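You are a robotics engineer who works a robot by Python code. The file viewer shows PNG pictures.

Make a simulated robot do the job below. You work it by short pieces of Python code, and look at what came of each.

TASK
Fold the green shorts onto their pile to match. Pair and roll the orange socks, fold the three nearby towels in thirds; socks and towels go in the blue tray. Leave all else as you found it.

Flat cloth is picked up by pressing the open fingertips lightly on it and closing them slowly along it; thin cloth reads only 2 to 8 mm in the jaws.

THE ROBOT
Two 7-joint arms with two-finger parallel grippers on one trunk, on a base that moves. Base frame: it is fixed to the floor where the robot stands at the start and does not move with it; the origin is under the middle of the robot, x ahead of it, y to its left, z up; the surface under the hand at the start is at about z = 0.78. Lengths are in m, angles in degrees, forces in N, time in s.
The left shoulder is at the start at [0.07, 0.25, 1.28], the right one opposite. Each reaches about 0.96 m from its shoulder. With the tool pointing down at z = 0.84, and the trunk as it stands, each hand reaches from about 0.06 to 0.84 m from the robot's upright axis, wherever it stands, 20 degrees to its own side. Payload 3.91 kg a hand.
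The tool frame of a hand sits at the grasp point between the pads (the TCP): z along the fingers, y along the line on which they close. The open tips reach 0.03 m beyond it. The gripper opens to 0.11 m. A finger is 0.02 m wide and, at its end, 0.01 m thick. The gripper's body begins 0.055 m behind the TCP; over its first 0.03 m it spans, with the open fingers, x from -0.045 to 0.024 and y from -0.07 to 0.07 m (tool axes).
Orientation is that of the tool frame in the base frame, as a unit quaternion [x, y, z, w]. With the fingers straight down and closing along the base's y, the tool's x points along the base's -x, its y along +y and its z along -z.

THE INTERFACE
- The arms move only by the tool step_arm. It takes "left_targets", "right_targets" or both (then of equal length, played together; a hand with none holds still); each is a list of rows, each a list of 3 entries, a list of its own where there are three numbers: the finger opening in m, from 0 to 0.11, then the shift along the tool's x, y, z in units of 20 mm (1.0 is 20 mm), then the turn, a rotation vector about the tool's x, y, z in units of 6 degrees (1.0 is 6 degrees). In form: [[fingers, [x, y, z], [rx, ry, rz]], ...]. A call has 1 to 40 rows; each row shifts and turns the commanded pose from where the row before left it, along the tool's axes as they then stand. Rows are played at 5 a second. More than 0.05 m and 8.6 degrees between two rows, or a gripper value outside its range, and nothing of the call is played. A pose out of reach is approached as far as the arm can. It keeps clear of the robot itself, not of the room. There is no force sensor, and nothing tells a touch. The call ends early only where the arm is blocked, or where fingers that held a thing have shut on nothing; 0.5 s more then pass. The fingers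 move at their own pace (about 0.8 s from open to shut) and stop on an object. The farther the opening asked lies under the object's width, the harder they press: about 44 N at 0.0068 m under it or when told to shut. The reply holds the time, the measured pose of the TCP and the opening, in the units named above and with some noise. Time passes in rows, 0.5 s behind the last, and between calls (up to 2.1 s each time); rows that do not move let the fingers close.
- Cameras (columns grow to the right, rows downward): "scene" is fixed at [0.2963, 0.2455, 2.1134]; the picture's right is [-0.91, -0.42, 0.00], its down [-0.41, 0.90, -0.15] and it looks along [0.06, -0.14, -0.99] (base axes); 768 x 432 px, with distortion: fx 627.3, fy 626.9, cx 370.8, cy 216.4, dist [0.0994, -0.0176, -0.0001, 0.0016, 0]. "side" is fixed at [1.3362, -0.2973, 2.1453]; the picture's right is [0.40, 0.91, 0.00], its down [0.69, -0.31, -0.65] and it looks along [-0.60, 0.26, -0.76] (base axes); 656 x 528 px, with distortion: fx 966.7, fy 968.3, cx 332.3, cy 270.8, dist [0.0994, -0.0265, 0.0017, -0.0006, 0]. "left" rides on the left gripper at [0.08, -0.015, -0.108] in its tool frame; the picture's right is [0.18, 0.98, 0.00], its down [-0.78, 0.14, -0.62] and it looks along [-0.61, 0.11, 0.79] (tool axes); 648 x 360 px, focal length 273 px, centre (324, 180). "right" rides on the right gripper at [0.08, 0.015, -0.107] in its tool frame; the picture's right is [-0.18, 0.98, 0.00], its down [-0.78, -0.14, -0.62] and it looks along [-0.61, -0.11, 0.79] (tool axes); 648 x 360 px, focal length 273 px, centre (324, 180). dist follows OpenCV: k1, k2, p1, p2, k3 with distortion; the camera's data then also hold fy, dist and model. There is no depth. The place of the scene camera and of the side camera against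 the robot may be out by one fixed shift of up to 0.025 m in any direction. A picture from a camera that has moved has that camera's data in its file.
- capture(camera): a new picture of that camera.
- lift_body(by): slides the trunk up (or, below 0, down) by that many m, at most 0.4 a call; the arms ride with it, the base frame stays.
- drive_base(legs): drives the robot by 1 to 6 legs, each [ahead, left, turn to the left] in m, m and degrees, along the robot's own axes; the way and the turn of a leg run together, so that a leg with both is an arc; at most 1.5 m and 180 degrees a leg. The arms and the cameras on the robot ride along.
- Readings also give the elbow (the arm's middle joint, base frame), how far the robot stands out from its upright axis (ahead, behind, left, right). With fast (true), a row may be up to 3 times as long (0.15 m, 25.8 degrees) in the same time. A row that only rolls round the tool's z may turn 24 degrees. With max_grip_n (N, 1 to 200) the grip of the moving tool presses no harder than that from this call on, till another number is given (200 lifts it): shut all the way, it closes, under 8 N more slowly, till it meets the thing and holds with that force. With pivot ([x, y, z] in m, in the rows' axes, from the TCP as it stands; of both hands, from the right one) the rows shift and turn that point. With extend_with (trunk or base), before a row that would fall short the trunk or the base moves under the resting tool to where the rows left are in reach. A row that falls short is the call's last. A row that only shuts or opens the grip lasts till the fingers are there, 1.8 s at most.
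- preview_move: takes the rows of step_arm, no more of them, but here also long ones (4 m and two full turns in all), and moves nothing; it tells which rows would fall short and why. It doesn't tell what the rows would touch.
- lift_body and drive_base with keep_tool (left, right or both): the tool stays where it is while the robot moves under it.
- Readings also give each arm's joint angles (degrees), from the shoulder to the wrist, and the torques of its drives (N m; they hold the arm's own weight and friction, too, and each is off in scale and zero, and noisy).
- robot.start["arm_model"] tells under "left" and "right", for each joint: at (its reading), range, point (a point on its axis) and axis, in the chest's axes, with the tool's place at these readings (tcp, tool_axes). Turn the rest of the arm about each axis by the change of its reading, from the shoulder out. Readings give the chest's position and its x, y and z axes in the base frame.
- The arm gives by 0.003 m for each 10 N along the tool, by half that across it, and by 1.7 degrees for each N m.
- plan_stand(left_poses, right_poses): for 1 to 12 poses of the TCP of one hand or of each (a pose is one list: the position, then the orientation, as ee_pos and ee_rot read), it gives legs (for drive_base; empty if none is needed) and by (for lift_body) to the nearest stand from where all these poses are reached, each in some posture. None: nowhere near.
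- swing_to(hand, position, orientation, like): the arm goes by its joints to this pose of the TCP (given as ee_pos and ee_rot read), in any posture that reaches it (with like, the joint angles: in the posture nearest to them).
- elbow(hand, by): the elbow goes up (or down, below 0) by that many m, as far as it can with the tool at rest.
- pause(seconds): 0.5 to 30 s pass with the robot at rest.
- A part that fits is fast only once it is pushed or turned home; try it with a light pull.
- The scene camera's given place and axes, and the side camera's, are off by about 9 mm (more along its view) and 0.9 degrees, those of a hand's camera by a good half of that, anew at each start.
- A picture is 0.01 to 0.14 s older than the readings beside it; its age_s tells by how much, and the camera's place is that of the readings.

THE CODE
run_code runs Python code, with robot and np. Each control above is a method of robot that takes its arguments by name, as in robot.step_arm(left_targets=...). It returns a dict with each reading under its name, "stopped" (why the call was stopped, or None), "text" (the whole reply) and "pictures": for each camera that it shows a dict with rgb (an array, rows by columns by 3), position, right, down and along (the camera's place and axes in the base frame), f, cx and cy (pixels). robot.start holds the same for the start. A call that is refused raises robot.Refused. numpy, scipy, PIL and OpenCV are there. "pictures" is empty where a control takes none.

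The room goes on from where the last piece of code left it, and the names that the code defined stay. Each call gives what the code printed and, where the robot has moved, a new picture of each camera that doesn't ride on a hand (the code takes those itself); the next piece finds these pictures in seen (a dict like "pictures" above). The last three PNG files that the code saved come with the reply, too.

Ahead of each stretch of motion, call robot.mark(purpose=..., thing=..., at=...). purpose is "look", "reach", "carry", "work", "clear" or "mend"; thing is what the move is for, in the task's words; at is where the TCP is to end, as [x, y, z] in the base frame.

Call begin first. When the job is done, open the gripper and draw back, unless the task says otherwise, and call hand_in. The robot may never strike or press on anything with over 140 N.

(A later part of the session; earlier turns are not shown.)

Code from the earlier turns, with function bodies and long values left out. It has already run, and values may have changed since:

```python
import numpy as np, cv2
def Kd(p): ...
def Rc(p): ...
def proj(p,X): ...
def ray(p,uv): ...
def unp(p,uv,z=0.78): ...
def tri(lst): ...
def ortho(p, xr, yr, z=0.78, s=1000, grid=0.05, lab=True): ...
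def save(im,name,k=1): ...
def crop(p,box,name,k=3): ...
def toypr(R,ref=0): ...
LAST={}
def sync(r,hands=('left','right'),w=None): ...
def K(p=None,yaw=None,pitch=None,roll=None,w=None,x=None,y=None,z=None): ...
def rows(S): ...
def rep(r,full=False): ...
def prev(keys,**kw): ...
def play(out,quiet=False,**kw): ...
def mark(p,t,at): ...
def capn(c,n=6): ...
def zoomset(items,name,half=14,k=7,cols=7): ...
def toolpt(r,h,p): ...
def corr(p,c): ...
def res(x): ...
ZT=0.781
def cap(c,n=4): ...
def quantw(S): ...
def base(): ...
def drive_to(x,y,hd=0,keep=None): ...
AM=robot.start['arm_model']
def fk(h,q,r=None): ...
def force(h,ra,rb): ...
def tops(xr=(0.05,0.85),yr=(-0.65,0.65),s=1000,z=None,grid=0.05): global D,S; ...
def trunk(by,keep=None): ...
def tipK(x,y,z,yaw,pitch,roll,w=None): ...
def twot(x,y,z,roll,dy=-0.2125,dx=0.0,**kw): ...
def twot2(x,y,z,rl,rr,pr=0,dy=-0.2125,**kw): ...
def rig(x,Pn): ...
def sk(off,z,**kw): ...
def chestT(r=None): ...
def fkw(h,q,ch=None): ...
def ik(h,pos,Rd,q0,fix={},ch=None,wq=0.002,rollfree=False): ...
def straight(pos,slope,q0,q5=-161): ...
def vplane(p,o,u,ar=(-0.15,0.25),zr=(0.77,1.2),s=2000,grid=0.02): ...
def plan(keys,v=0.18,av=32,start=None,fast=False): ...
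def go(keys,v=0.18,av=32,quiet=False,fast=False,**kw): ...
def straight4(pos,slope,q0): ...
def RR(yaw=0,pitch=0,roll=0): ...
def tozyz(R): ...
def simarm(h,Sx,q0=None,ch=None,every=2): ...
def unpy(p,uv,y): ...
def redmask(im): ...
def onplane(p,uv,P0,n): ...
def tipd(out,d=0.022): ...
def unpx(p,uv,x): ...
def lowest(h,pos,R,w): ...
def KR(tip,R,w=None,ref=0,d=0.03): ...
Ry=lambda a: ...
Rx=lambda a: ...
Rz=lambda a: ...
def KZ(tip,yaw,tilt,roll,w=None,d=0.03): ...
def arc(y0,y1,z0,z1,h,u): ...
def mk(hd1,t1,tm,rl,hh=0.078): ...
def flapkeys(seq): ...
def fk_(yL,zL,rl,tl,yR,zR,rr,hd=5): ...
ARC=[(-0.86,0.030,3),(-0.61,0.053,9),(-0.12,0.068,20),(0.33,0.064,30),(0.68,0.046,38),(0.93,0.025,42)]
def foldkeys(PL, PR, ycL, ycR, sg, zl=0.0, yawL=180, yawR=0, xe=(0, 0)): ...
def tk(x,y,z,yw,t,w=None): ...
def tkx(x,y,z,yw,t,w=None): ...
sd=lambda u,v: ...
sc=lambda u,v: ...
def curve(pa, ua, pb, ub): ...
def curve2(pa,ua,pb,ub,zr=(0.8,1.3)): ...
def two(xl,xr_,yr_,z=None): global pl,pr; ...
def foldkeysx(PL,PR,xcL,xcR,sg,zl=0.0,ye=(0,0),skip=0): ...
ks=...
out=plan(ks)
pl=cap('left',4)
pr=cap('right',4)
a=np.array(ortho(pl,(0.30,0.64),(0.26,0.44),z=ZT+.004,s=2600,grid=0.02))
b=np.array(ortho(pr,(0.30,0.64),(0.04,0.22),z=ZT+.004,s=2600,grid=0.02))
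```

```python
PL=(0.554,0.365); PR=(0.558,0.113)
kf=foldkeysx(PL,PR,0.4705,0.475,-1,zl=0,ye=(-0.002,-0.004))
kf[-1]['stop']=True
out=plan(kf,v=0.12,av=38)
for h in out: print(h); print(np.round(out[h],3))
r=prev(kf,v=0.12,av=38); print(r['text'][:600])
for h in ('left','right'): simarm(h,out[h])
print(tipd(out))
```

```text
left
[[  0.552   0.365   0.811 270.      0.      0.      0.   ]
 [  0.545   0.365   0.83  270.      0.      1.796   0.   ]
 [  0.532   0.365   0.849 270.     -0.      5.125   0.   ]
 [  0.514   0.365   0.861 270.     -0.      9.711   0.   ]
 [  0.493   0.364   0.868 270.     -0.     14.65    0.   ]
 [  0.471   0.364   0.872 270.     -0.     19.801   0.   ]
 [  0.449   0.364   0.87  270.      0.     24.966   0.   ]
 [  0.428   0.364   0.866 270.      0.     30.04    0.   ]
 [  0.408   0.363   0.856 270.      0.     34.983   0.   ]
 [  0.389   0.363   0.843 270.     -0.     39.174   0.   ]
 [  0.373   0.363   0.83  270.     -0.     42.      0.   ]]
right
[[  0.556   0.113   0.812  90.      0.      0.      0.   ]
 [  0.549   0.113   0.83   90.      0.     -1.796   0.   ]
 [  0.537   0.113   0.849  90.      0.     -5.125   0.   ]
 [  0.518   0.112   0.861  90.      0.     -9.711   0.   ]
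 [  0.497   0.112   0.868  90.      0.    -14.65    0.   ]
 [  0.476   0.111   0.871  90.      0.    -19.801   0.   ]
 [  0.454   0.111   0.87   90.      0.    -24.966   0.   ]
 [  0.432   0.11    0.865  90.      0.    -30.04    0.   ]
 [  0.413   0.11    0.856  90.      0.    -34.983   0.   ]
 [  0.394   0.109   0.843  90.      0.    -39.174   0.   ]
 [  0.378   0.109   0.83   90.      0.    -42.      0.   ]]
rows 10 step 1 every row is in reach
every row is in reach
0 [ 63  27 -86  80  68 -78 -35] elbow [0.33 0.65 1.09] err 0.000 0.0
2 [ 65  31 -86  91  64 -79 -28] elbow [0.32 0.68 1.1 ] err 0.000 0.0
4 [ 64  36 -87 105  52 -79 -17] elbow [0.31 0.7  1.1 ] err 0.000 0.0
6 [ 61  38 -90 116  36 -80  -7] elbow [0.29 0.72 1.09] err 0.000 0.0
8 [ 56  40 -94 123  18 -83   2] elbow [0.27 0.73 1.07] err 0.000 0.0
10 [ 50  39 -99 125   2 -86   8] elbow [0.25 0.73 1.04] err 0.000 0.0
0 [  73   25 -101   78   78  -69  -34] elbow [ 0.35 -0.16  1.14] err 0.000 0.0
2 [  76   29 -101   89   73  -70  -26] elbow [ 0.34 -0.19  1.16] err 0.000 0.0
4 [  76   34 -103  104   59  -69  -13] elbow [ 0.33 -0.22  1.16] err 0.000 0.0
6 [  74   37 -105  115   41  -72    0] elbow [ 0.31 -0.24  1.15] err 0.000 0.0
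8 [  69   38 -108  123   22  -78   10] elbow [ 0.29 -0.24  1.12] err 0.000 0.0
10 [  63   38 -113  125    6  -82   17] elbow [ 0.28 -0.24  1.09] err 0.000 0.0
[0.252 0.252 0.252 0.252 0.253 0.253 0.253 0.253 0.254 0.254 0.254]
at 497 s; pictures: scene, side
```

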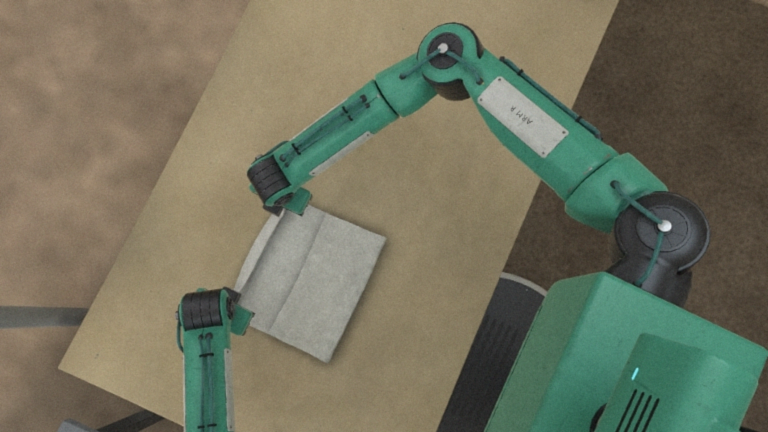

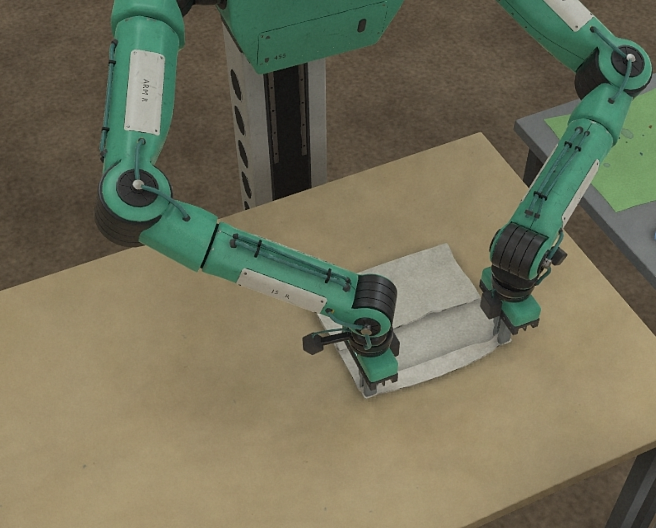

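```python
mark('work','white towel',[0.373,0.363,0.83])
r=go(kf,v=0.12,av=38)
pl=cap('left',4); pr=cap('right',4)
a=np.array(ortho(pl,(0.28,0.56),(0.26,0.44),z=ZT+.008,s=2800,grid=0.02)); b=np.array(ortho(pr,(0.28,0.56),(0.04,0.22),z=ZT+.008,s=2800,grid=0.02))
save(np.hstack([a,b]),'h.png')
tops((0.2,0.6),(0.0,0.5),s=1800,z=ZT+.008)
```

```text
t=499.8 stopped=None
 left pos [0.372  0.3633 0.8304] ypr [ 2.698e+02 -1.000e-01  4.210e+01] w 0.0040 | err [-0.8  0.3  0.1] | q [  52   39 -102  126    2  -86    9]
 right pos [0.377  0.1094 0.8296] ypr [ 90.    0.1 -42. ] w 0.0039 | err [-0.7  0.4 -0.7] | q [  65   37 -115  125    6  -82   19]
at 501 s; pictures: scene, side, h.png, o1.png, o2.png
```

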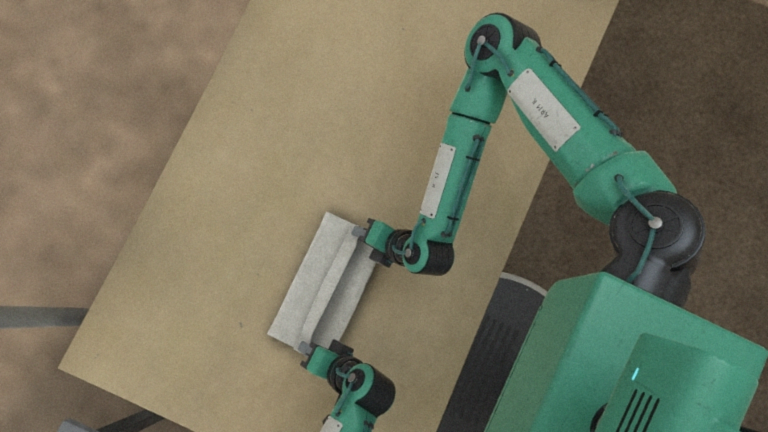

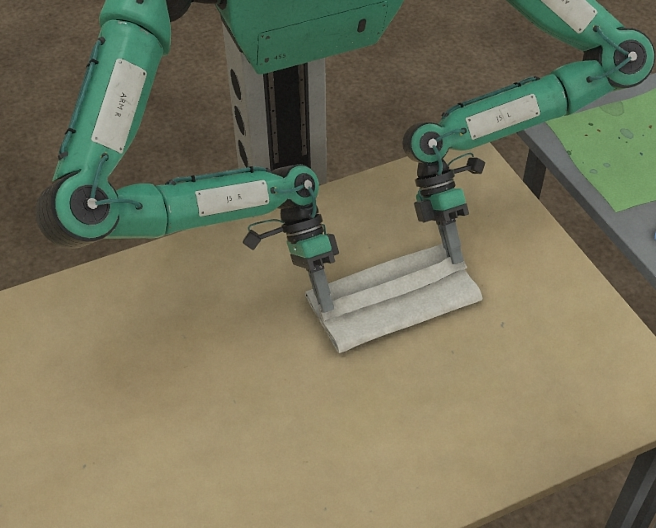

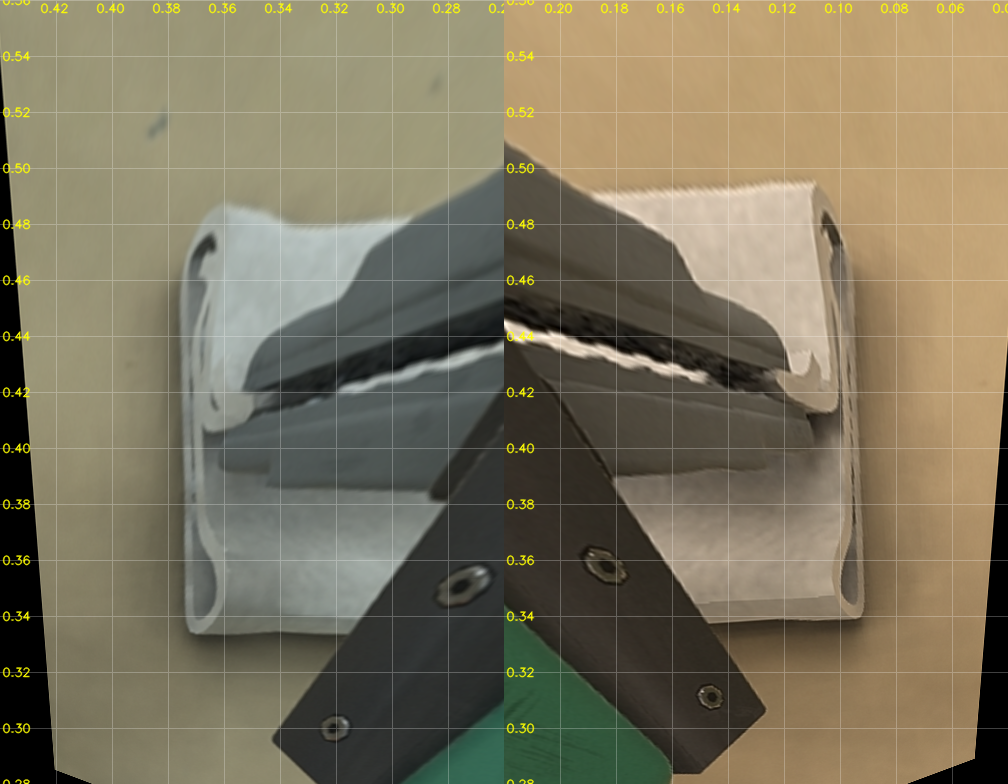

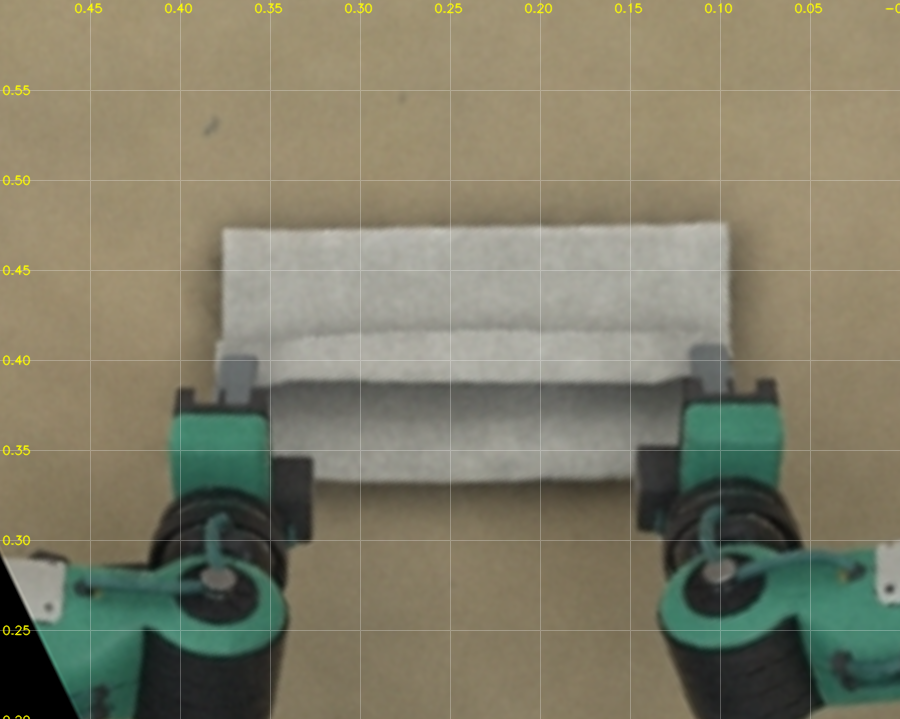

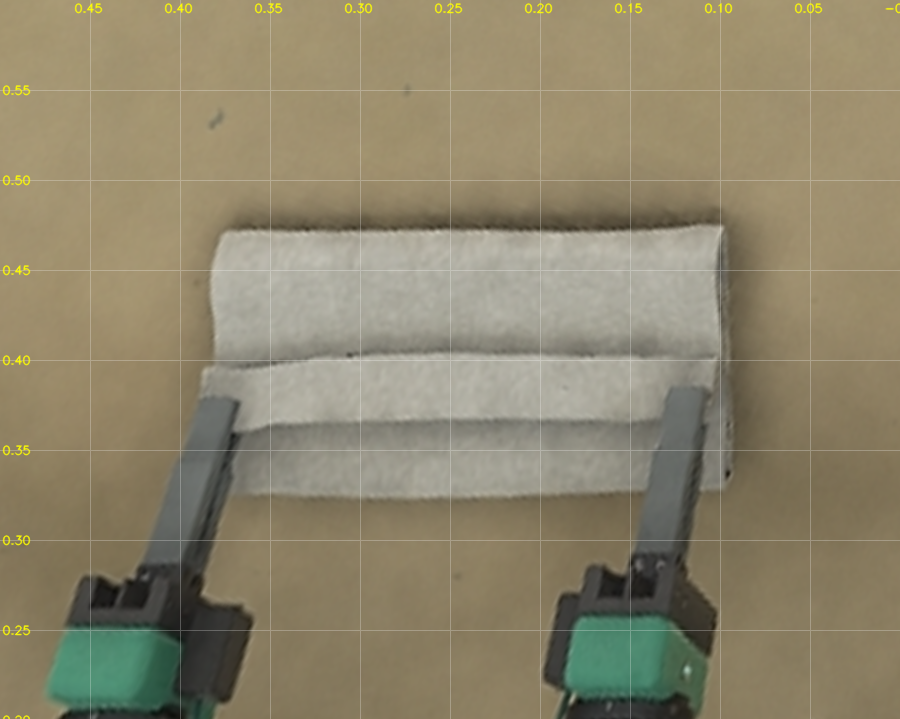

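```python
kr=[dict(L=tkx(0.393,0.363,0.809,270,-42,w=0.018),R=tkx(0.397,0.109,0.809,90,-42,w=0.018),t=0.5),
    dict(L=tkx(0.340,0.363,0.813,270,-30,w=0.018),R=tkx(0.344,0.109,0.813,90,-30,w=0.018),v=0.07),
    dict(L=tkx(0.336,0.361,0.838,265,-19,w=0.026),R=tkx(0.340,0.111,0.838,85,-19,w=0.026),v=0.1),
    dict(L=K((0.365,0.352,0.875),yaw=230,pitch=0,roll=0,w=0.04),R=K((0.368,0.12,0.875),yaw=50,pitch=0,roll=0,w=0.04)),
    dict(L=K((0.403,0.341,0.848),yaw=180,pitch=0,roll=0,w=0.048),R=K((0.405,0.131,0.848),yaw=0,pitch=0,roll=0,w=0.048),stop=True)]
out=plan(kr,v=0.15,av=38)
for h in out: print(h); print(np.round(out[h],3))
r=prev(kr,v=0.15,av=38); print(r['text'][:600])
for h in ('left','right'): simarm(h,out[h]); print(AM[h]['range'])
for h in out: print([lowest(h,s_[:3],RR(*s_[3:6]),s_[6])[0] for s_ in out[h]])
```

```text
left
[[ 3.73000e-01  3.63000e-01  8.30000e-01  2.70000e+02 -0.00000e+00
   4.20000e+01  0.00000e+00]
 [ 3.73000e-01  3.63000e-01  8.30000e-01  2.70000e+02 -0.00000e+00
   4.20000e+01  6.00000e-03]
 [ 3.73000e-01  3.63000e-01  8.31000e-01  2.70000e+02 -0.00000e+00
   4.20000e+01  1.80000e-02]
 [ 3.71000e-01  3.63000e-01  8.32000e-01  2.70000e+02 -0.00000e+00
   4.17650e+01  1.80000e-02]
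 [ 3.57000e-01  3.63000e-01  8.33000e-01  2.70000e+02 -0.00000e+00
   3.94900e+01  1.80000e-02]
 [ 3.37000e-01  3.63000e-01  8.35000e-01  2.70000e+02 -0.00000e+00
   3.55550e+01  1.80000e-02]
 [ 3.25000e-01  3.63000e-01  8.38000e-01  2.70000e+02 -0.00000e+00
   3.08960e+01  1.80000e-02]
 [ 3.25000e-01  3.62000e-01  8.53000e-01  2.68443e+02 -7.89000e-01
   2.45990e+01  1.80000e-02]
 [ 3.26000e-01  3.61000e-01  8.67000e-01  2.64667e+02 -1.62200e+00
   1.81830e+01  2.70000e-02]
 [ 3.30000e-01  3.59000e-01  8.70000e-01  2.60011e+02 -1.45700e+00
   1.34800e+01  2.70000e-02]
 [ 3.37000e-01  3.58000e-01  8.72000e-01  2.54174e+02 -1.11700e+00
   9.01700e+00  3.30000e-02]
 [ 3.45000e-01  3.56000e-01  8.73000e-01  2.47598e+02 -7.03000e-01
   5.12100e+00  3.30000e-02]
 [ 3.53000e-01  3.55000e-01  8.74000e-01  2.40728e+02 -3.16000e-01
   2.12100e+00  3.70000e-02]
 [ 3.61000e-01  3.53000e-01  8.75000e-01  2.34005e+02 -5.50000e-02
   3.44000e-01  3.70000e-02]
 [ 3.67000e-01  3.51000e-01  8.75000e-01  2.27724e+02  0.00000e+00
   0.00000e+00  3.70000e-02]
 [ 3.73000e-01  3.50000e-01  8.73000e-01  2.20690e+02  0.00000e+00
   0.00000e+00  4.20000e-02]
 [ 3.79000e-01  3.48000e-01  8.70000e-01  2.12944e+02  0.00000e+00
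   0.00000e+00  4.20000e-02]
 [ 3.85000e-01  3.46000e-01  8.65000e-01  2.04995e+02  0.00000e+00
   0.00000e+00  4.20000e-02]
 [ 3.91000e-01  3.45000e-01  8.61000e-01  1.97352e+02  0.00000e+00
   0.00000e+00  4.20000e-02]
 [ 3.96000e-01  3.43000e-01  8.56000e-01  1.90523e+02  0.00000e+00
   0.00000e+00  4.80000e-02]
 [ 4.00000e-01  3.42000e-01  8.52000e-01  1.85016e+02  0.00000e+00
   0.00000e+00  4.80000e-02]
 [ 4.02000e-01  3.41000e-01  8.49000e-01  1.81339e+02  0.00000e+00
   0.00000e+00  4.80000e-02]
 [ 4.03000e-01  3.41000e-01  8.48000e-01  1.80000e+02  0.00000e+00
   0.00000e+00  4.80000e-02]]
right
[[ 3.7800e-01  1.0900e-01  8.3000e-01  9.0000e+01  0.0000e+00 -4.2000e+01
   0.0000e+00]
 [ 3.7800e-01  1.0900e-01  8.3000e-01  9.0000e+01  0.0000e+00 -4.2000e+01
   6.0000e-03]
 [ 3.7700e-01  1.0900e-01  8.3100e-01  9.0000e+01  0.0000e+00 -4.2000e+01
   1.8000e-02]
 [ 3.7500e-01  1.0900e-01  8.3200e-01  9.0000e+01  0.0000e+00 -4.1765e+01
   1.8000e-02]
 [ 3.6000e-01  1.0900e-01  8.3300e-01  9.0000e+01  0.0000e+00 -3.9490e+01
   1.8000e-02]
 [ 3.4100e-01  1.0900e-01  8.3500e-01  9.0000e+01  0.0000e+00 -3.5555e+01
   1.8000e-02]
 [ 3.2900e-01  1.0900e-01  8.3800e-01  9.0000e+01  0.0000e+00 -3.0896e+01
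   1.8000e-02]
 [ 3.2900e-01  1.1000e-01  8.5300e-01  8.8443e+01  7.8900e-01 -2.4599e+01
   1.8000e-02]
 [ 3.3000e-01  1.1100e-01  8.6700e-01  8.4667e+01  1.6220e+00 -1.8183e+01
   2.7000e-02]
 [ 3.3400e-01  1.1300e-01  8.7000e-01  8.0011e+01  1.4570e+00 -1.3480e+01
   2.7000e-02]
 [ 3.4000e-01  1.1400e-01  8.7200e-01  7.4174e+01  1.1170e+00 -9.0170e+00
   3.3000e-02]
 [ 3.4800e-01  1.1600e-01  8.7300e-01  6.7598e+01  7.0300e-01 -5.1210e+00
   3.3000e-02]
 [ 3.5700e-01  1.1700e-01  8.7400e-01  6.0728e+01  3.1600e-01 -2.1210e+00
   3.7000e-02]
 [ 3.6400e-01  1.1900e-01  8.7500e-01  5.4005e+01  5.5000e-02 -3.4400e-01
   3.7000e-02]
 [ 3.7000e-01  1.2100e-01  8.7500e-01  4.7724e+01  0.0000e+00  0.0000e+00
   3.7000e-02]
 [ 3.7600e-01  1.2200e-01  8.7300e-01  4.0690e+01  0.0000e+00  0.0000e+00
   4.2000e-02]
 [ 3.8200e-01  1.2400e-01  8.7000e-01  3.2944e+01  0.0000e+00  0.0000e+00
   4.2000e-02]
 [ 3.8800e-01  1.2600e-01  8.6500e-01  2.4995e+01  0.0000e+00  0.0000e+00
   4.2000e-02]
 [ 3.9300e-01  1.2700e-01  8.6100e-01  1.7352e+01  0.0000e+00  0.0000e+00
   4.2000e-02]
 [ 3.9800e-01  1.2900e-01  8.5600e-01  1.0523e+01  0.0000e+00  0.0000e+00
   4.8000e-02]
 [ 4.0200e-01  1.3000e-01  8.5200e-01  5.0160e+00  0.0000e+00  0.0000e+00
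   4.8000e-02]
 [ 4.0400e-01  1.3100e-01  8.4900e-01  1.3390e+00  0.0000e+00  0.0000e+00
   4.8000e-02]
 [ 4.0500e-01  1.3100e-01  8.4800e-01  0.0000e+00  0.0000e+00  0.0000e+00
   4.8000e-02]]
rows 22 step 1 every row is in reach
every row is in reach
0 [  52   39 -102  125    3  -86    9] elbow [0.26 0.73 1.05] err 0.000 0.0
2 [  52   39 -102  125    3  -86    9] elbow [0.26 0.73 1.05] err 0.000 0.0
4 [  52   39 -101  127    5  -87    9] elbow [0.25 0.73 1.05] err 0.000 0.0
6 [  52   40 -100  131   15  -89    8] elbow [0.25 0.73 1.05] err 0.000 0.0
8 [ 58  40 -95 131  36 -88  -1] elbow [0.27 0.73 1.08] err 0.000 0.0
10 [ 61  40 -93 127  50 -85 -16] elbow [0.28 0.73 1.09] err 0.000 0.0
12 [ 65  38 -93 121  61 -84 -34] elbow [0.3  0.72 1.11] err 0.000 0.0
14 [ 67  37 -94 118  65 -83 -49] elbow [0.31 0.71 1.12] err 0.000 0.0
16 [ 68  36 -96 115  66 -81 -64] elbow [0.32 0.71 1.12] err 0.000 0.0
18 [ 70  35 -98 113  67 -79 -81] elbow [0.32 0.7  1.13] err 0.000 0.0
20 [ 71  34 -99 110  67 -77 -94] elbow [0.33 0.69 1.13] err 0.000 0.0
22 [  71   33 -100  109   67  -76  -99] elbow [0.33 0.69 1.13] err 0.000 0.0
[[-66.0, 170.0], [-23.0, 147.0], [-147.0, 147.0], [2.0, 144.0], [-164.0, 164.0], [-115.0, 115.0], [-172.0, 172.0]]
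0 [  65   37 -115  125    7  -82   18] elbow [ 0.29 -0.24  1.1 ] err 0.000 0.0
2 [  65   37 -115  125    7  -82   18] elbow [ 0.29 -0.24  1.1 ] err 0.000 0.0
4 [  65   37 -115  127    9  -83   18] elbow [ 0.29 -0.24  1.1 ] err 0.000 0.0
6 [  65   38 -114  130   18  -84   17] elbow [ 0.29 -0.24  1.1 ] err 0.000 0.0
8 [  69   39 -107  130   40  -82   15] elbow [ 0.29 -0.25  1.13] err 0.000 0.0
10 [  69   38 -102  126   53  -82   18] elbow [ 0.3  -0.24  1.13] err 0.000 0.0
12 [ 69  38 -97 120  63 -82  24] elbow [ 0.3  -0.24  1.13] err 0.000 0.0
14 [ 68  37 -94 117  66 -83  34] elbow [ 0.3  -0.24  1.12] err 0.000 0.0
16 [ 66  36 -92 115  65 -83  46] elbow [ 0.3  -0.23  1.11] err 0.000 0.0
18 [ 64  35 -90 112  64 -84  60] elbow [ 0.3  -0.23  1.1 ] err 0.000 0.0
20 [ 62  35 -89 110  63 -84  71] elbow [ 0.29 -0.22  1.09] err 0.000 0.0
22 [ 61  34 -88 109  63 -84  75] elbow [ 0.29 -0.22  1.08] err 0.000 0.0
[[-66.0, 170.0], [-23.0, 147.0], [-147.0, 147.0], [2.0, 144.0], [-164.0, 164.0], [-115.0, 115.0], [-172.0, 172.0]]
[np.float64(0.8013), np.float64(0.7995), np.float64(0.7959), np.float64(0.7966), np.float64(0.7976), np.float64(0.7995), np.float64(0.8027), np.float64(0.8172), np.float64(0.8308), np.float64(0.8348), np.float64(0.8379), np.float64(0.841), np.float64(0.8433), np.float64(0.8447), np.float64(0.8449), np.float64(0.8431), np.float64(0.8398), np.float64(0.8354), np.float64(0.8306), np.float64(0.8259), np.float64(0.8219), np.float64(0.8191), np.float64(0.818)]
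[np.float64(0.8013), np.float64(0.7995), np.float64(0.7959), np.float64(0.7966), np.float64(0.7976), np.float64(0.7995), np.float64(0.8027), np.float64(0.8172), np.float64(0.8308), np.float64(0.8348), np.float64(0.8379), np.float64(0.841), np.float64(0.8433), np.float64(0.8447), np.float64(0.8449), np.float64(0.8431), np.float64(0.8398), np.float64(0.8354), np.float64(0.8306), np.float64(0.8259), np.float64(0.8219), np.float64(0.8191), np.float64(0.818)]
at 501 s; pictures: scene, side
```

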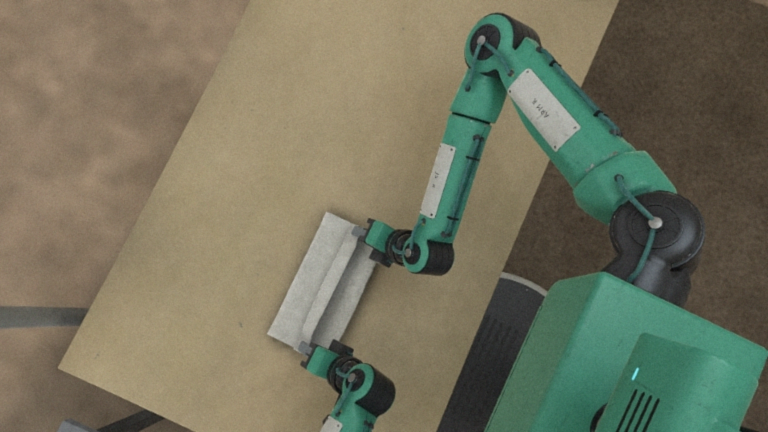

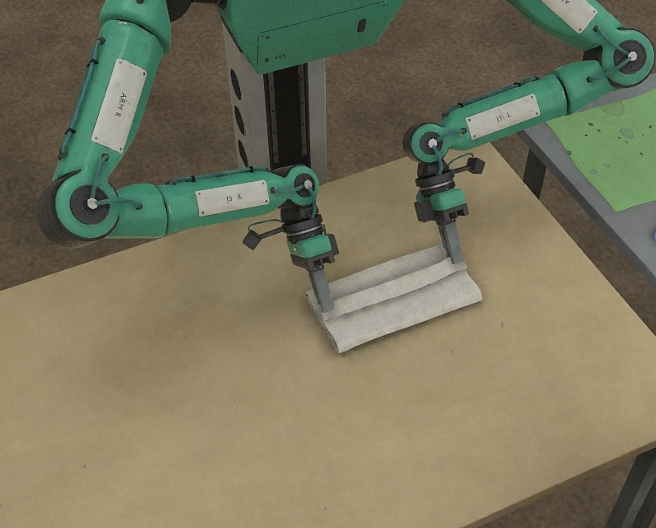

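```python
k1=[dict(d) for d in kr[:3]]; k1[-1]['stop']=True
mark('clear','white towel',[0.326,0.361,0.866])
r=go(k1,v=0.15,av=38)
k2=[dict(d) for d in kr[3:]]
mark('reach','white towel',[0.403,0.341,0.848])
r=go(k2,v=0.18,av=40)
pl=cap('left',4); pr=cap('right',4)
a=np.array(ortho(pl,(0.28,0.54),(0.24,0.42),z=ZT+.008,s=2800,grid=0.02)); b=np.array(ortho(pr,(0.28,0.54),(0.05,0.23),z=ZT+.008,s=2800,grid=0.02))
save(np.hstack([a,b]),'h.png')
tops((0.2,0.6),(0.0,0.5),s=1800,z=ZT+.008)
```

```text
t=503.2 stopped=None
 left pos [0.3254 0.3612 0.866 ] ypr [265.1  -1.9  18.9] w 0.0258 | err [-0.8  0.2 -0.4] | q [ 57  40 -95 132  35 -89   0]
 right pos [0.33   0.1109 0.8656] ypr [ 85.2   1.8 -19. ] w 0.0257 | err [-0.2 -0.1 -0.8] | q [  69   40 -107  131   38  -82   15]
t=506.5 stopped=None
 left pos [0.4024 0.3415 0.8479] ypr [ 1.799e+02  1.000e-01 -1.000e-01] w 0.0478 | err [-0.6  0.5 -0.1] | q [  72   33 -101  110   68  -76  -98]
 right pos [0.4041 0.1305 0.8465] ypr [-0.1  0.2 -0.1] w 0.0477 | err [-0.9 -0.5 -1.5] | q [ 61  35 -88 110  62 -84  76]
at 507 s; pictures: scene, side, h.png, o1.png, o2.png
```

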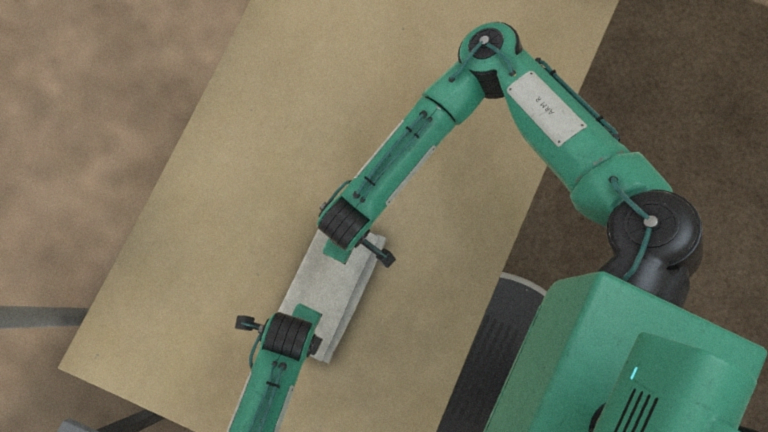

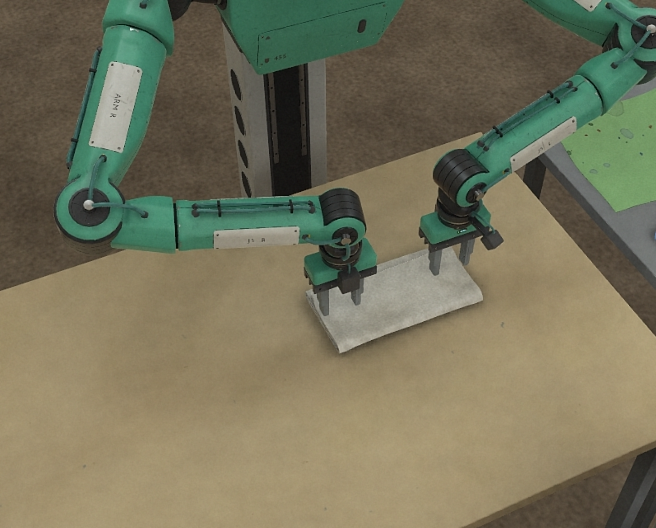

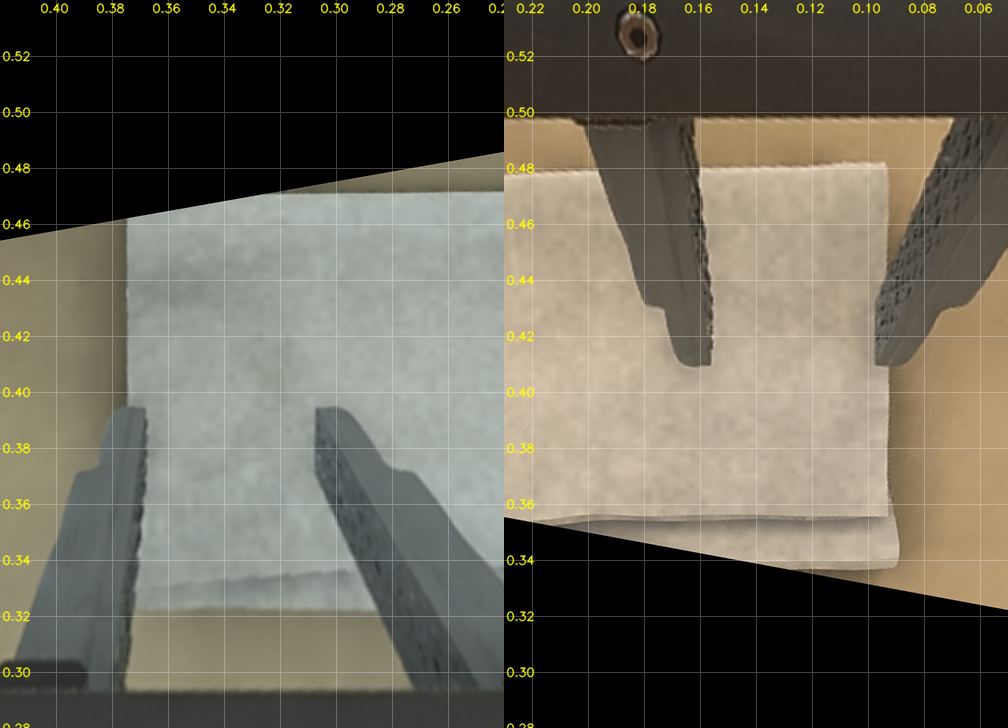

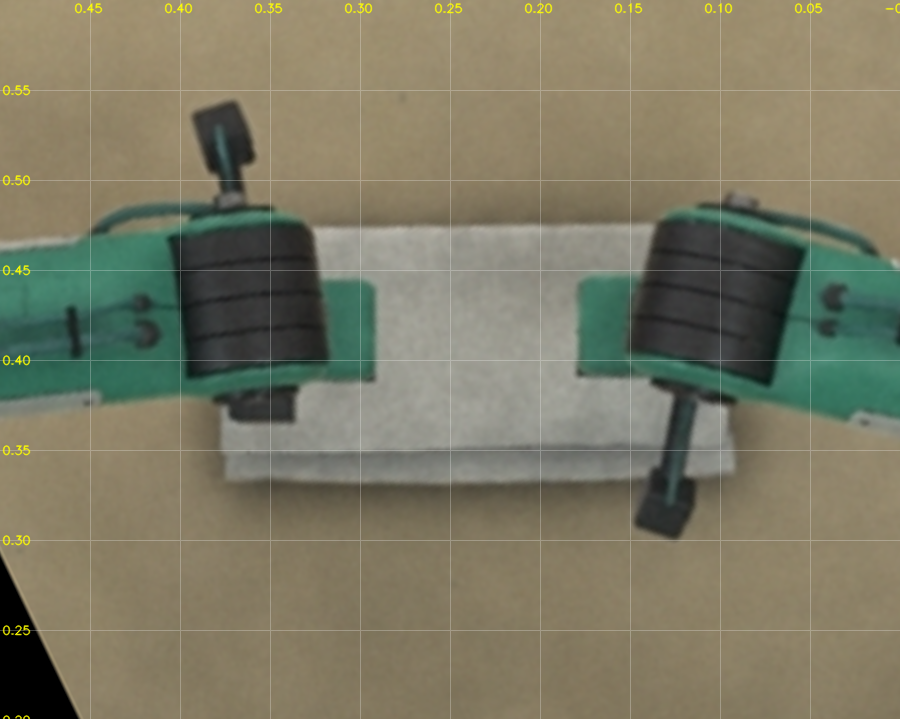

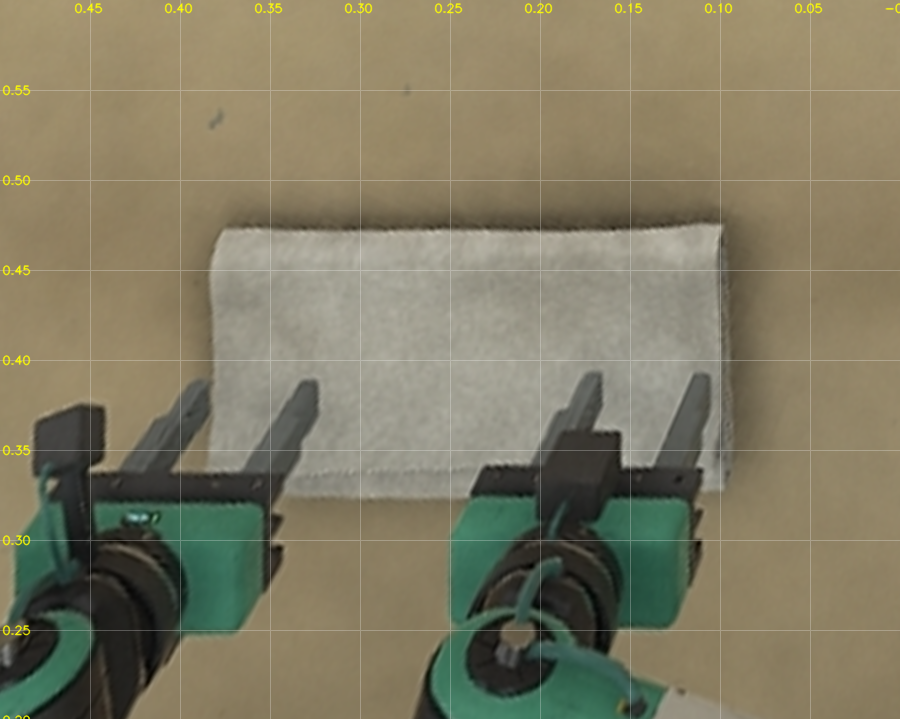

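```python
ks=[dict(L=K((0.404,0.340,0.828)),R=K((0.407,0.130,0.828)),v=0.1),
    dict(L=K(z=0.8145),R=K(z=0.8155),v=0.04,stop=True),
    dict(L=K(y=0.325,w=0.0),R=K(y=0.145,w=0.0),t=1.8,stop=True),
    dict(L=K(),R=K(),t=0.2)]
mark('reach','white towel',[0.404,0.325,0.8145])
r=go(ks)
pl=cap('left',4); pr=cap('right',4)
save(np.vstack([pl['rgb'],pr['rgb']]),'h.png',1.5) if False else save(np.vstack([pl['rgb'],pr['rgb']]),'h.png')
tops((0.2,0.6),(0.0,0.5),s=1800,z=ZT+.008)
```

```text
t=509.2 stopped=None
 left pos [0.4041 0.3261 0.8205] ypr [ 1.799e+02 -2.000e-01  1.000e-01] w 0.0129 | err [0.1 1.1 6. ] | q [  69   30 -102  106   65  -74  -98]
 right pos [0.4071 0.1434 0.8208] ypr [ 0.2  0.5 -0. ] w 0.0128 | err [ 0.1 -1.6  5.3] | q [ 59  32 -89 106  60 -82  75]
at 509 s; pictures: scene, side, h.png, o1.png, o2.png
```

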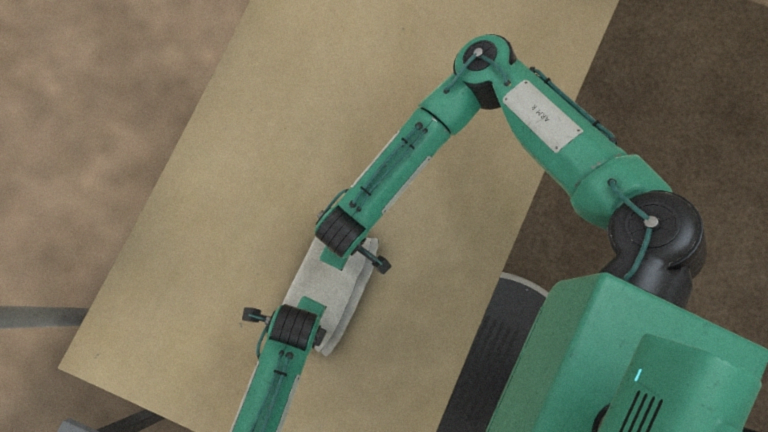

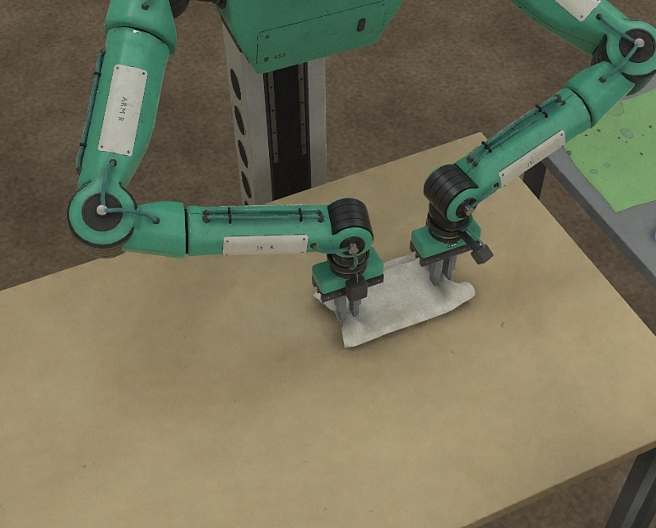

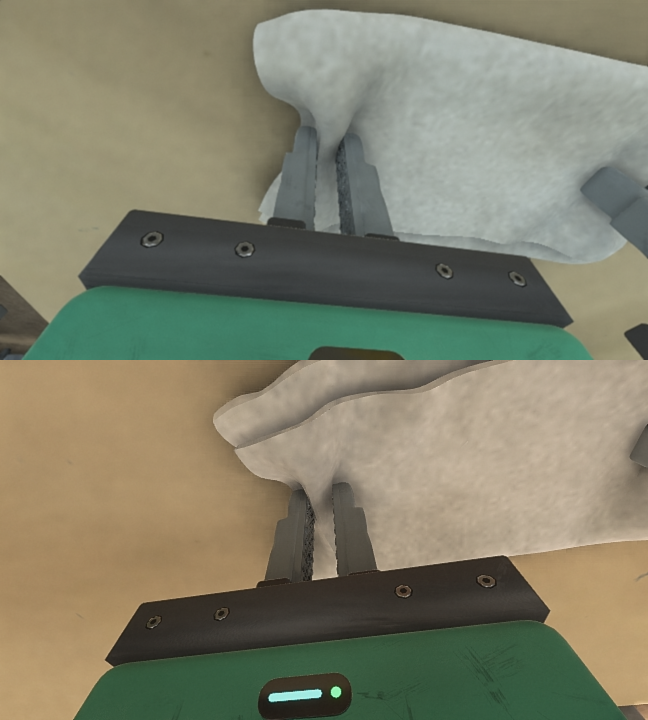

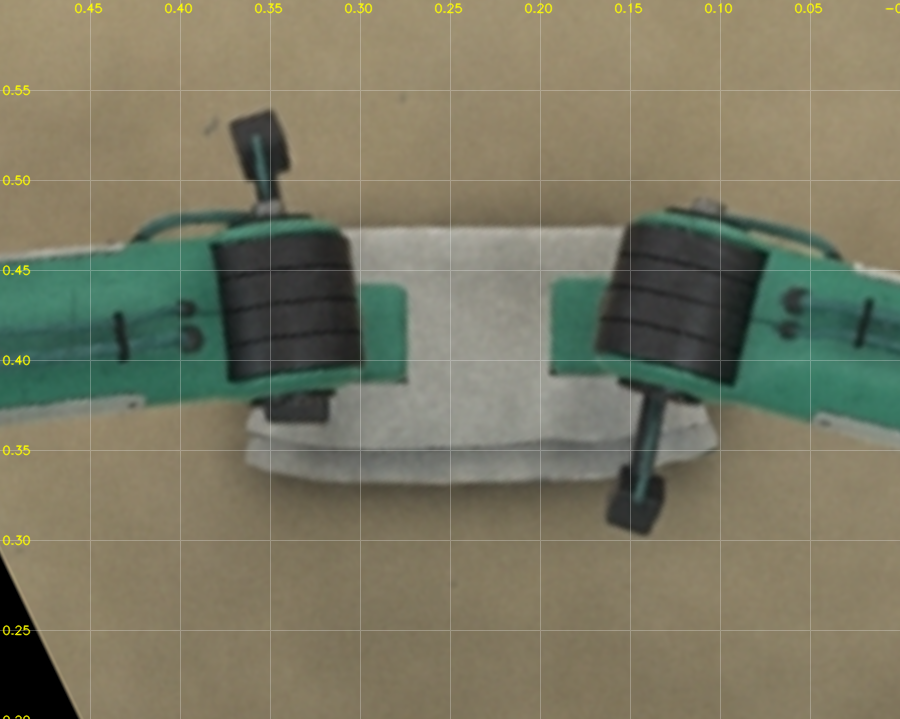

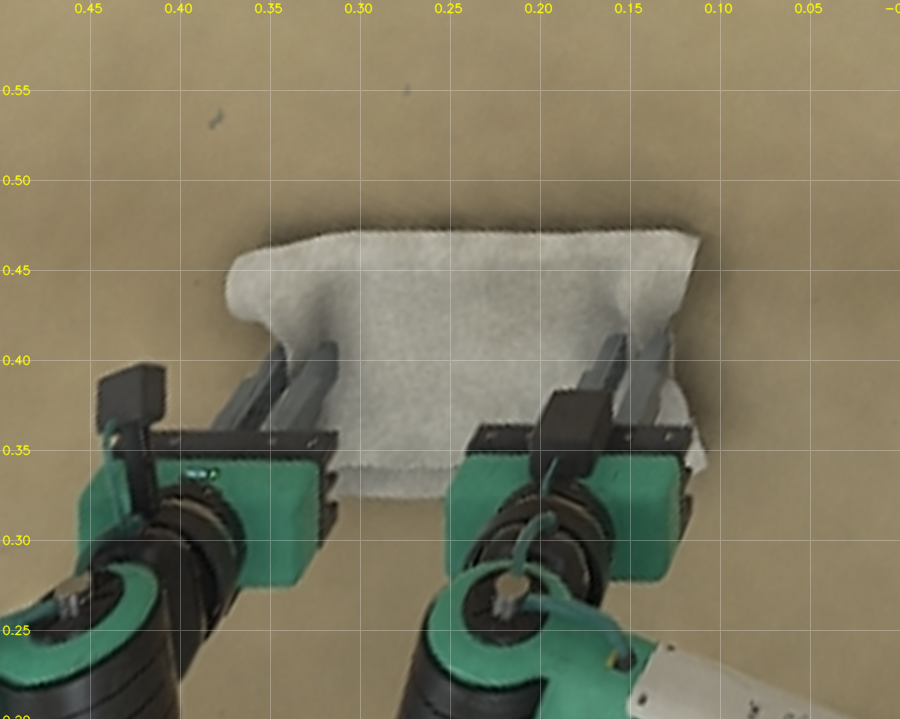

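```python
def pair(c,ang,z,sep=0.181):
    a=np.radians(ang); u=np.array([-np.sin(a),np.cos(a)])
    return dict(L=K((c[0]+u[0]*sep/2,c[1]+u[1]*sep/2,z),yaw=180+ang,pitch=0,roll=0),R=K((c[0]-u[0]*sep/2,c[1]-u[1]*sep/2,z),yaw=ang,pitch=0,roll=0))
c0=np.array([0.4055,0.235]); c1=np.array([0.562,0.089])
kc=[dict(L=K(z=0.85),R=K(z=0.851),v=0.1)]
for u,z in ((0.04,0.895),(0.18,0.935),(0.36,0.96),(0.55,0.972),(0.75,0.975),(0.9,0.975),(1,0.975)):
    kc.append(pair(c0+(c1-c0)*u,1+u*90,z))
kc[-1]['stop']=True
out=plan(kc,v=0.18,av=34)
for h in out: print(h); print(np.round(out[h],3))
r=prev(kc,v=0.18,av=34); print(r['text'][:400])
for h in ('left','right'): simarm(h,out[h],every=3)
print(tipd(out))
```

```text
left
[[4.04000e-01 3.25000e-01 8.14000e-01 1.80000e+02 0.00000e+00 0.00000e+00
  0.00000e+00]
 [4.04000e-01 3.25000e-01 8.29000e-01 1.80000e+02 0.00000e+00 0.00000e+00
  0.00000e+00]
 [4.04000e-01 3.25000e-01 8.56000e-01 1.80172e+02 0.00000e+00 0.00000e+00
  0.00000e+00]
 [4.04000e-01 3.20000e-01 8.92000e-01 1.84136e+02 0.00000e+00 0.00000e+00
  0.00000e+00]
 [4.05000e-01 3.10000e-01 9.17000e-01 1.90104e+02 0.00000e+00 0.00000e+00
  0.00000e+00]
 [4.07000e-01 2.95000e-01 9.35000e-01 1.97327e+02 0.00000e+00 0.00000e+00
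  0.00000e+00]
 [4.09000e-01 2.80000e-01 9.48000e-01 2.04024e+02 0.00000e+00 0.00000e+00
  0.00000e+00]
 [4.11000e-01 2.65000e-01 9.57000e-01 2.10722e+02 0.00000e+00 0.00000e+00
  0.00000e+00]
 [4.14000e-01 2.48000e-01 9.64000e-01 2.17420e+02 0.00000e+00 0.00000e+00
  0.00000e+00]
 [4.18000e-01 2.30000e-01 9.69000e-01 2.24117e+02 0.00000e+00 0.00000e+00
  0.00000e+00]
 [4.22000e-01 2.11000e-01 9.72000e-01 2.30815e+02 0.00000e+00 0.00000e+00
  0.00000e+00]
 [4.27000e-01 1.92000e-01 9.74000e-01 2.37512e+02 0.00000e+00 0.00000e+00
  0.00000e+00]
 [4.34000e-01 1.72000e-01 9.75000e-01 2.44210e+02 0.00000e+00 0.00000e+00
  0.00000e+00]
 [4.41000e-01 1.51000e-01 9.75000e-01 2.50907e+02 0.00000e+00 0.00000e+00
  0.00000e+00]
 [4.50000e-01 1.30000e-01 9.75000e-01 2.57605e+02 0.00000e+00 0.00000e+00
  0.00000e+00]
 [4.61000e-01 1.07000e-01 9.75000e-01 2.64741e+02 0.00000e+00 0.00000e+00
  0.00000e+00]
 [4.72000e-01 8.70000e-02 9.75000e-01 2.71000e+02 0.00000e+00 0.00000e+00
  0.00000e+00]]
right
[[ 0.407  0.145  0.816  0.     0.     0.     0.   ]
 [ 0.407  0.145  0.83   0.     0.     0.     0.   ]
 [ 0.407  0.145  0.857  0.172  0.     0.     0.   ]
 [ 0.418  0.14   0.892  4.136  0.     0.     0.   ]
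 [ 0.437  0.131  0.917 10.104  0.     0.     0.   ]
 [ 0.461  0.122  0.935 17.327  0.     0.     0.   ]
 [ 0.482  0.115  0.948 24.024  0.     0.     0.   ]
 [ 0.503  0.109  0.957 30.722  0.     0.     0.   ]
 [ 0.524  0.104  0.964 37.42   0.     0.     0.   ]
 [ 0.544  0.1    0.969 44.117  0.     0.     0.   ]
 [ 0.562  0.097  0.972 50.815  0.     0.     0.   ]
 [ 0.58   0.095  0.974 57.512  0.     0.     0.   ]
 [ 0.597  0.093  0.975 64.21   0.     0.     0.   ]
 [ 0.613  0.092  0.975 70.907  0.     0.     0.   ]
 [ 0.627  0.091  0.975 77.605  0.     0.     0.   ]
 [ 0.641  0.091  0.975 84.741  0.     0.     0.   ]
 [ 0.652  0.091  0.975 91.     0.     0.     0.   ]]
rows 16 step 1 every row is in reach
every row is in reach
0 [  69   30 -102  105   65  -74  -99] elbow [0.33 0.67 1.12] err 0.000 0.0
3 [ 74  31 -98 111  72 -80 -93] elbow [0.34 0.68 1.15] err 0.000 0.0
6 [ 77  26 -93 110  77 -86 -71] elbow [0.36 0.65 1.17] err 0.000 0.0
9 [ 78  19 -90 105  78 -89 -49] elbow [0.38 0.6  1.17] err 0.000 0.0
12 [ 78  10 -88  96  78 -91 -30] elbow [0.39 0.54 1.16] err 0.000 0.0
15 [ 77   1 -87  82  77 -91 -13] elbow [0.39 0.47 1.16] err 0.000 0.0
16 [ 77  -3 -86  77  77 -91  -9] elbow [0.39 0.45 1.16] err 0.000 0.0
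0 [ 59  31 -89 105  60 -82  74] elbow [ 0.29 -0.2   1.07] err 0.000 0.0
3 [ 65  33 -86 109  67 -88  71] elbow [ 0.31 -0.21  1.1 ] err 0.000 0.0
6 [ 72  34 -83 102  75 -90  43] elbow [ 0.32 -0.22  1.14] err 0.000 0.0
9 [ 76  32 -83  91  78 -90  14] elbow [ 0.33 -0.2   1.16] err 0.000 0.0
12 [ 78  28 -84  80  80 -89 -14] elbow [ 0.35 -0.18  1.18] err 0.000 0.0
15 [ 79  23 -84  68  81 -88 -41] elbow [ 0.36 -0.15  1.18] err 0.000 0.0
16 [ 80  22 -85  65  81 -88 -49] elbow [ 0.37 -0.14  1.18] err 0.000 0.0
[0.18  0.18  0.18  0.181 0.181 0.181 0.181 0.181 0.181 0.181 0.181 0.181
 0.181 0.181 0.181 0.181 0.181]
at 509 s; pictures: scene, side
```

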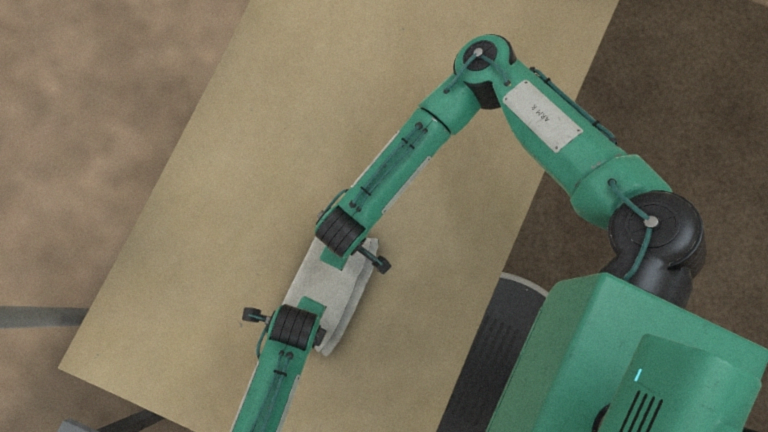

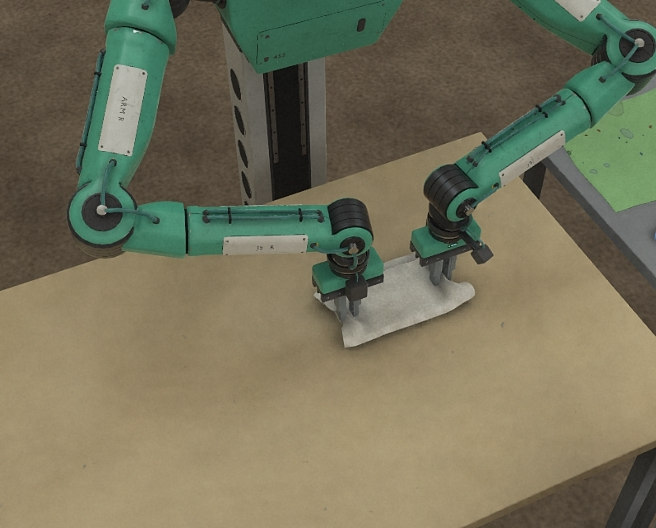

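```python
mark('carry','white towel',[0.472,0.087,0.975])
r=go(kc,v=0.18,av=34)
pl=cap('left',3); pr=cap('right',3)
save(np.vstack([pl['rgb'],pr['rgb']]),'h.png')
print(LAST['stands out'])
```

```text
t=512.9 stopped=None
 left pos [0.4709 0.0864 0.9749] ypr [271.    0.    0.3] w 0.0105 | err [-0.6 -1.  -0.1] | q [ 78  -3 -87  79  76 -91  -7]
 right pos [0.6522 0.0898 0.9741] ypr [90.8  0.2  0.3] w 0.0102 | err [-0.3 -0.8 -0.9] | q [ 80  23 -85  67  82 -87 -48]
[0.78, 0.29, 0.31, 0.47]
at 513 s; pictures: scene, side, h.png
```

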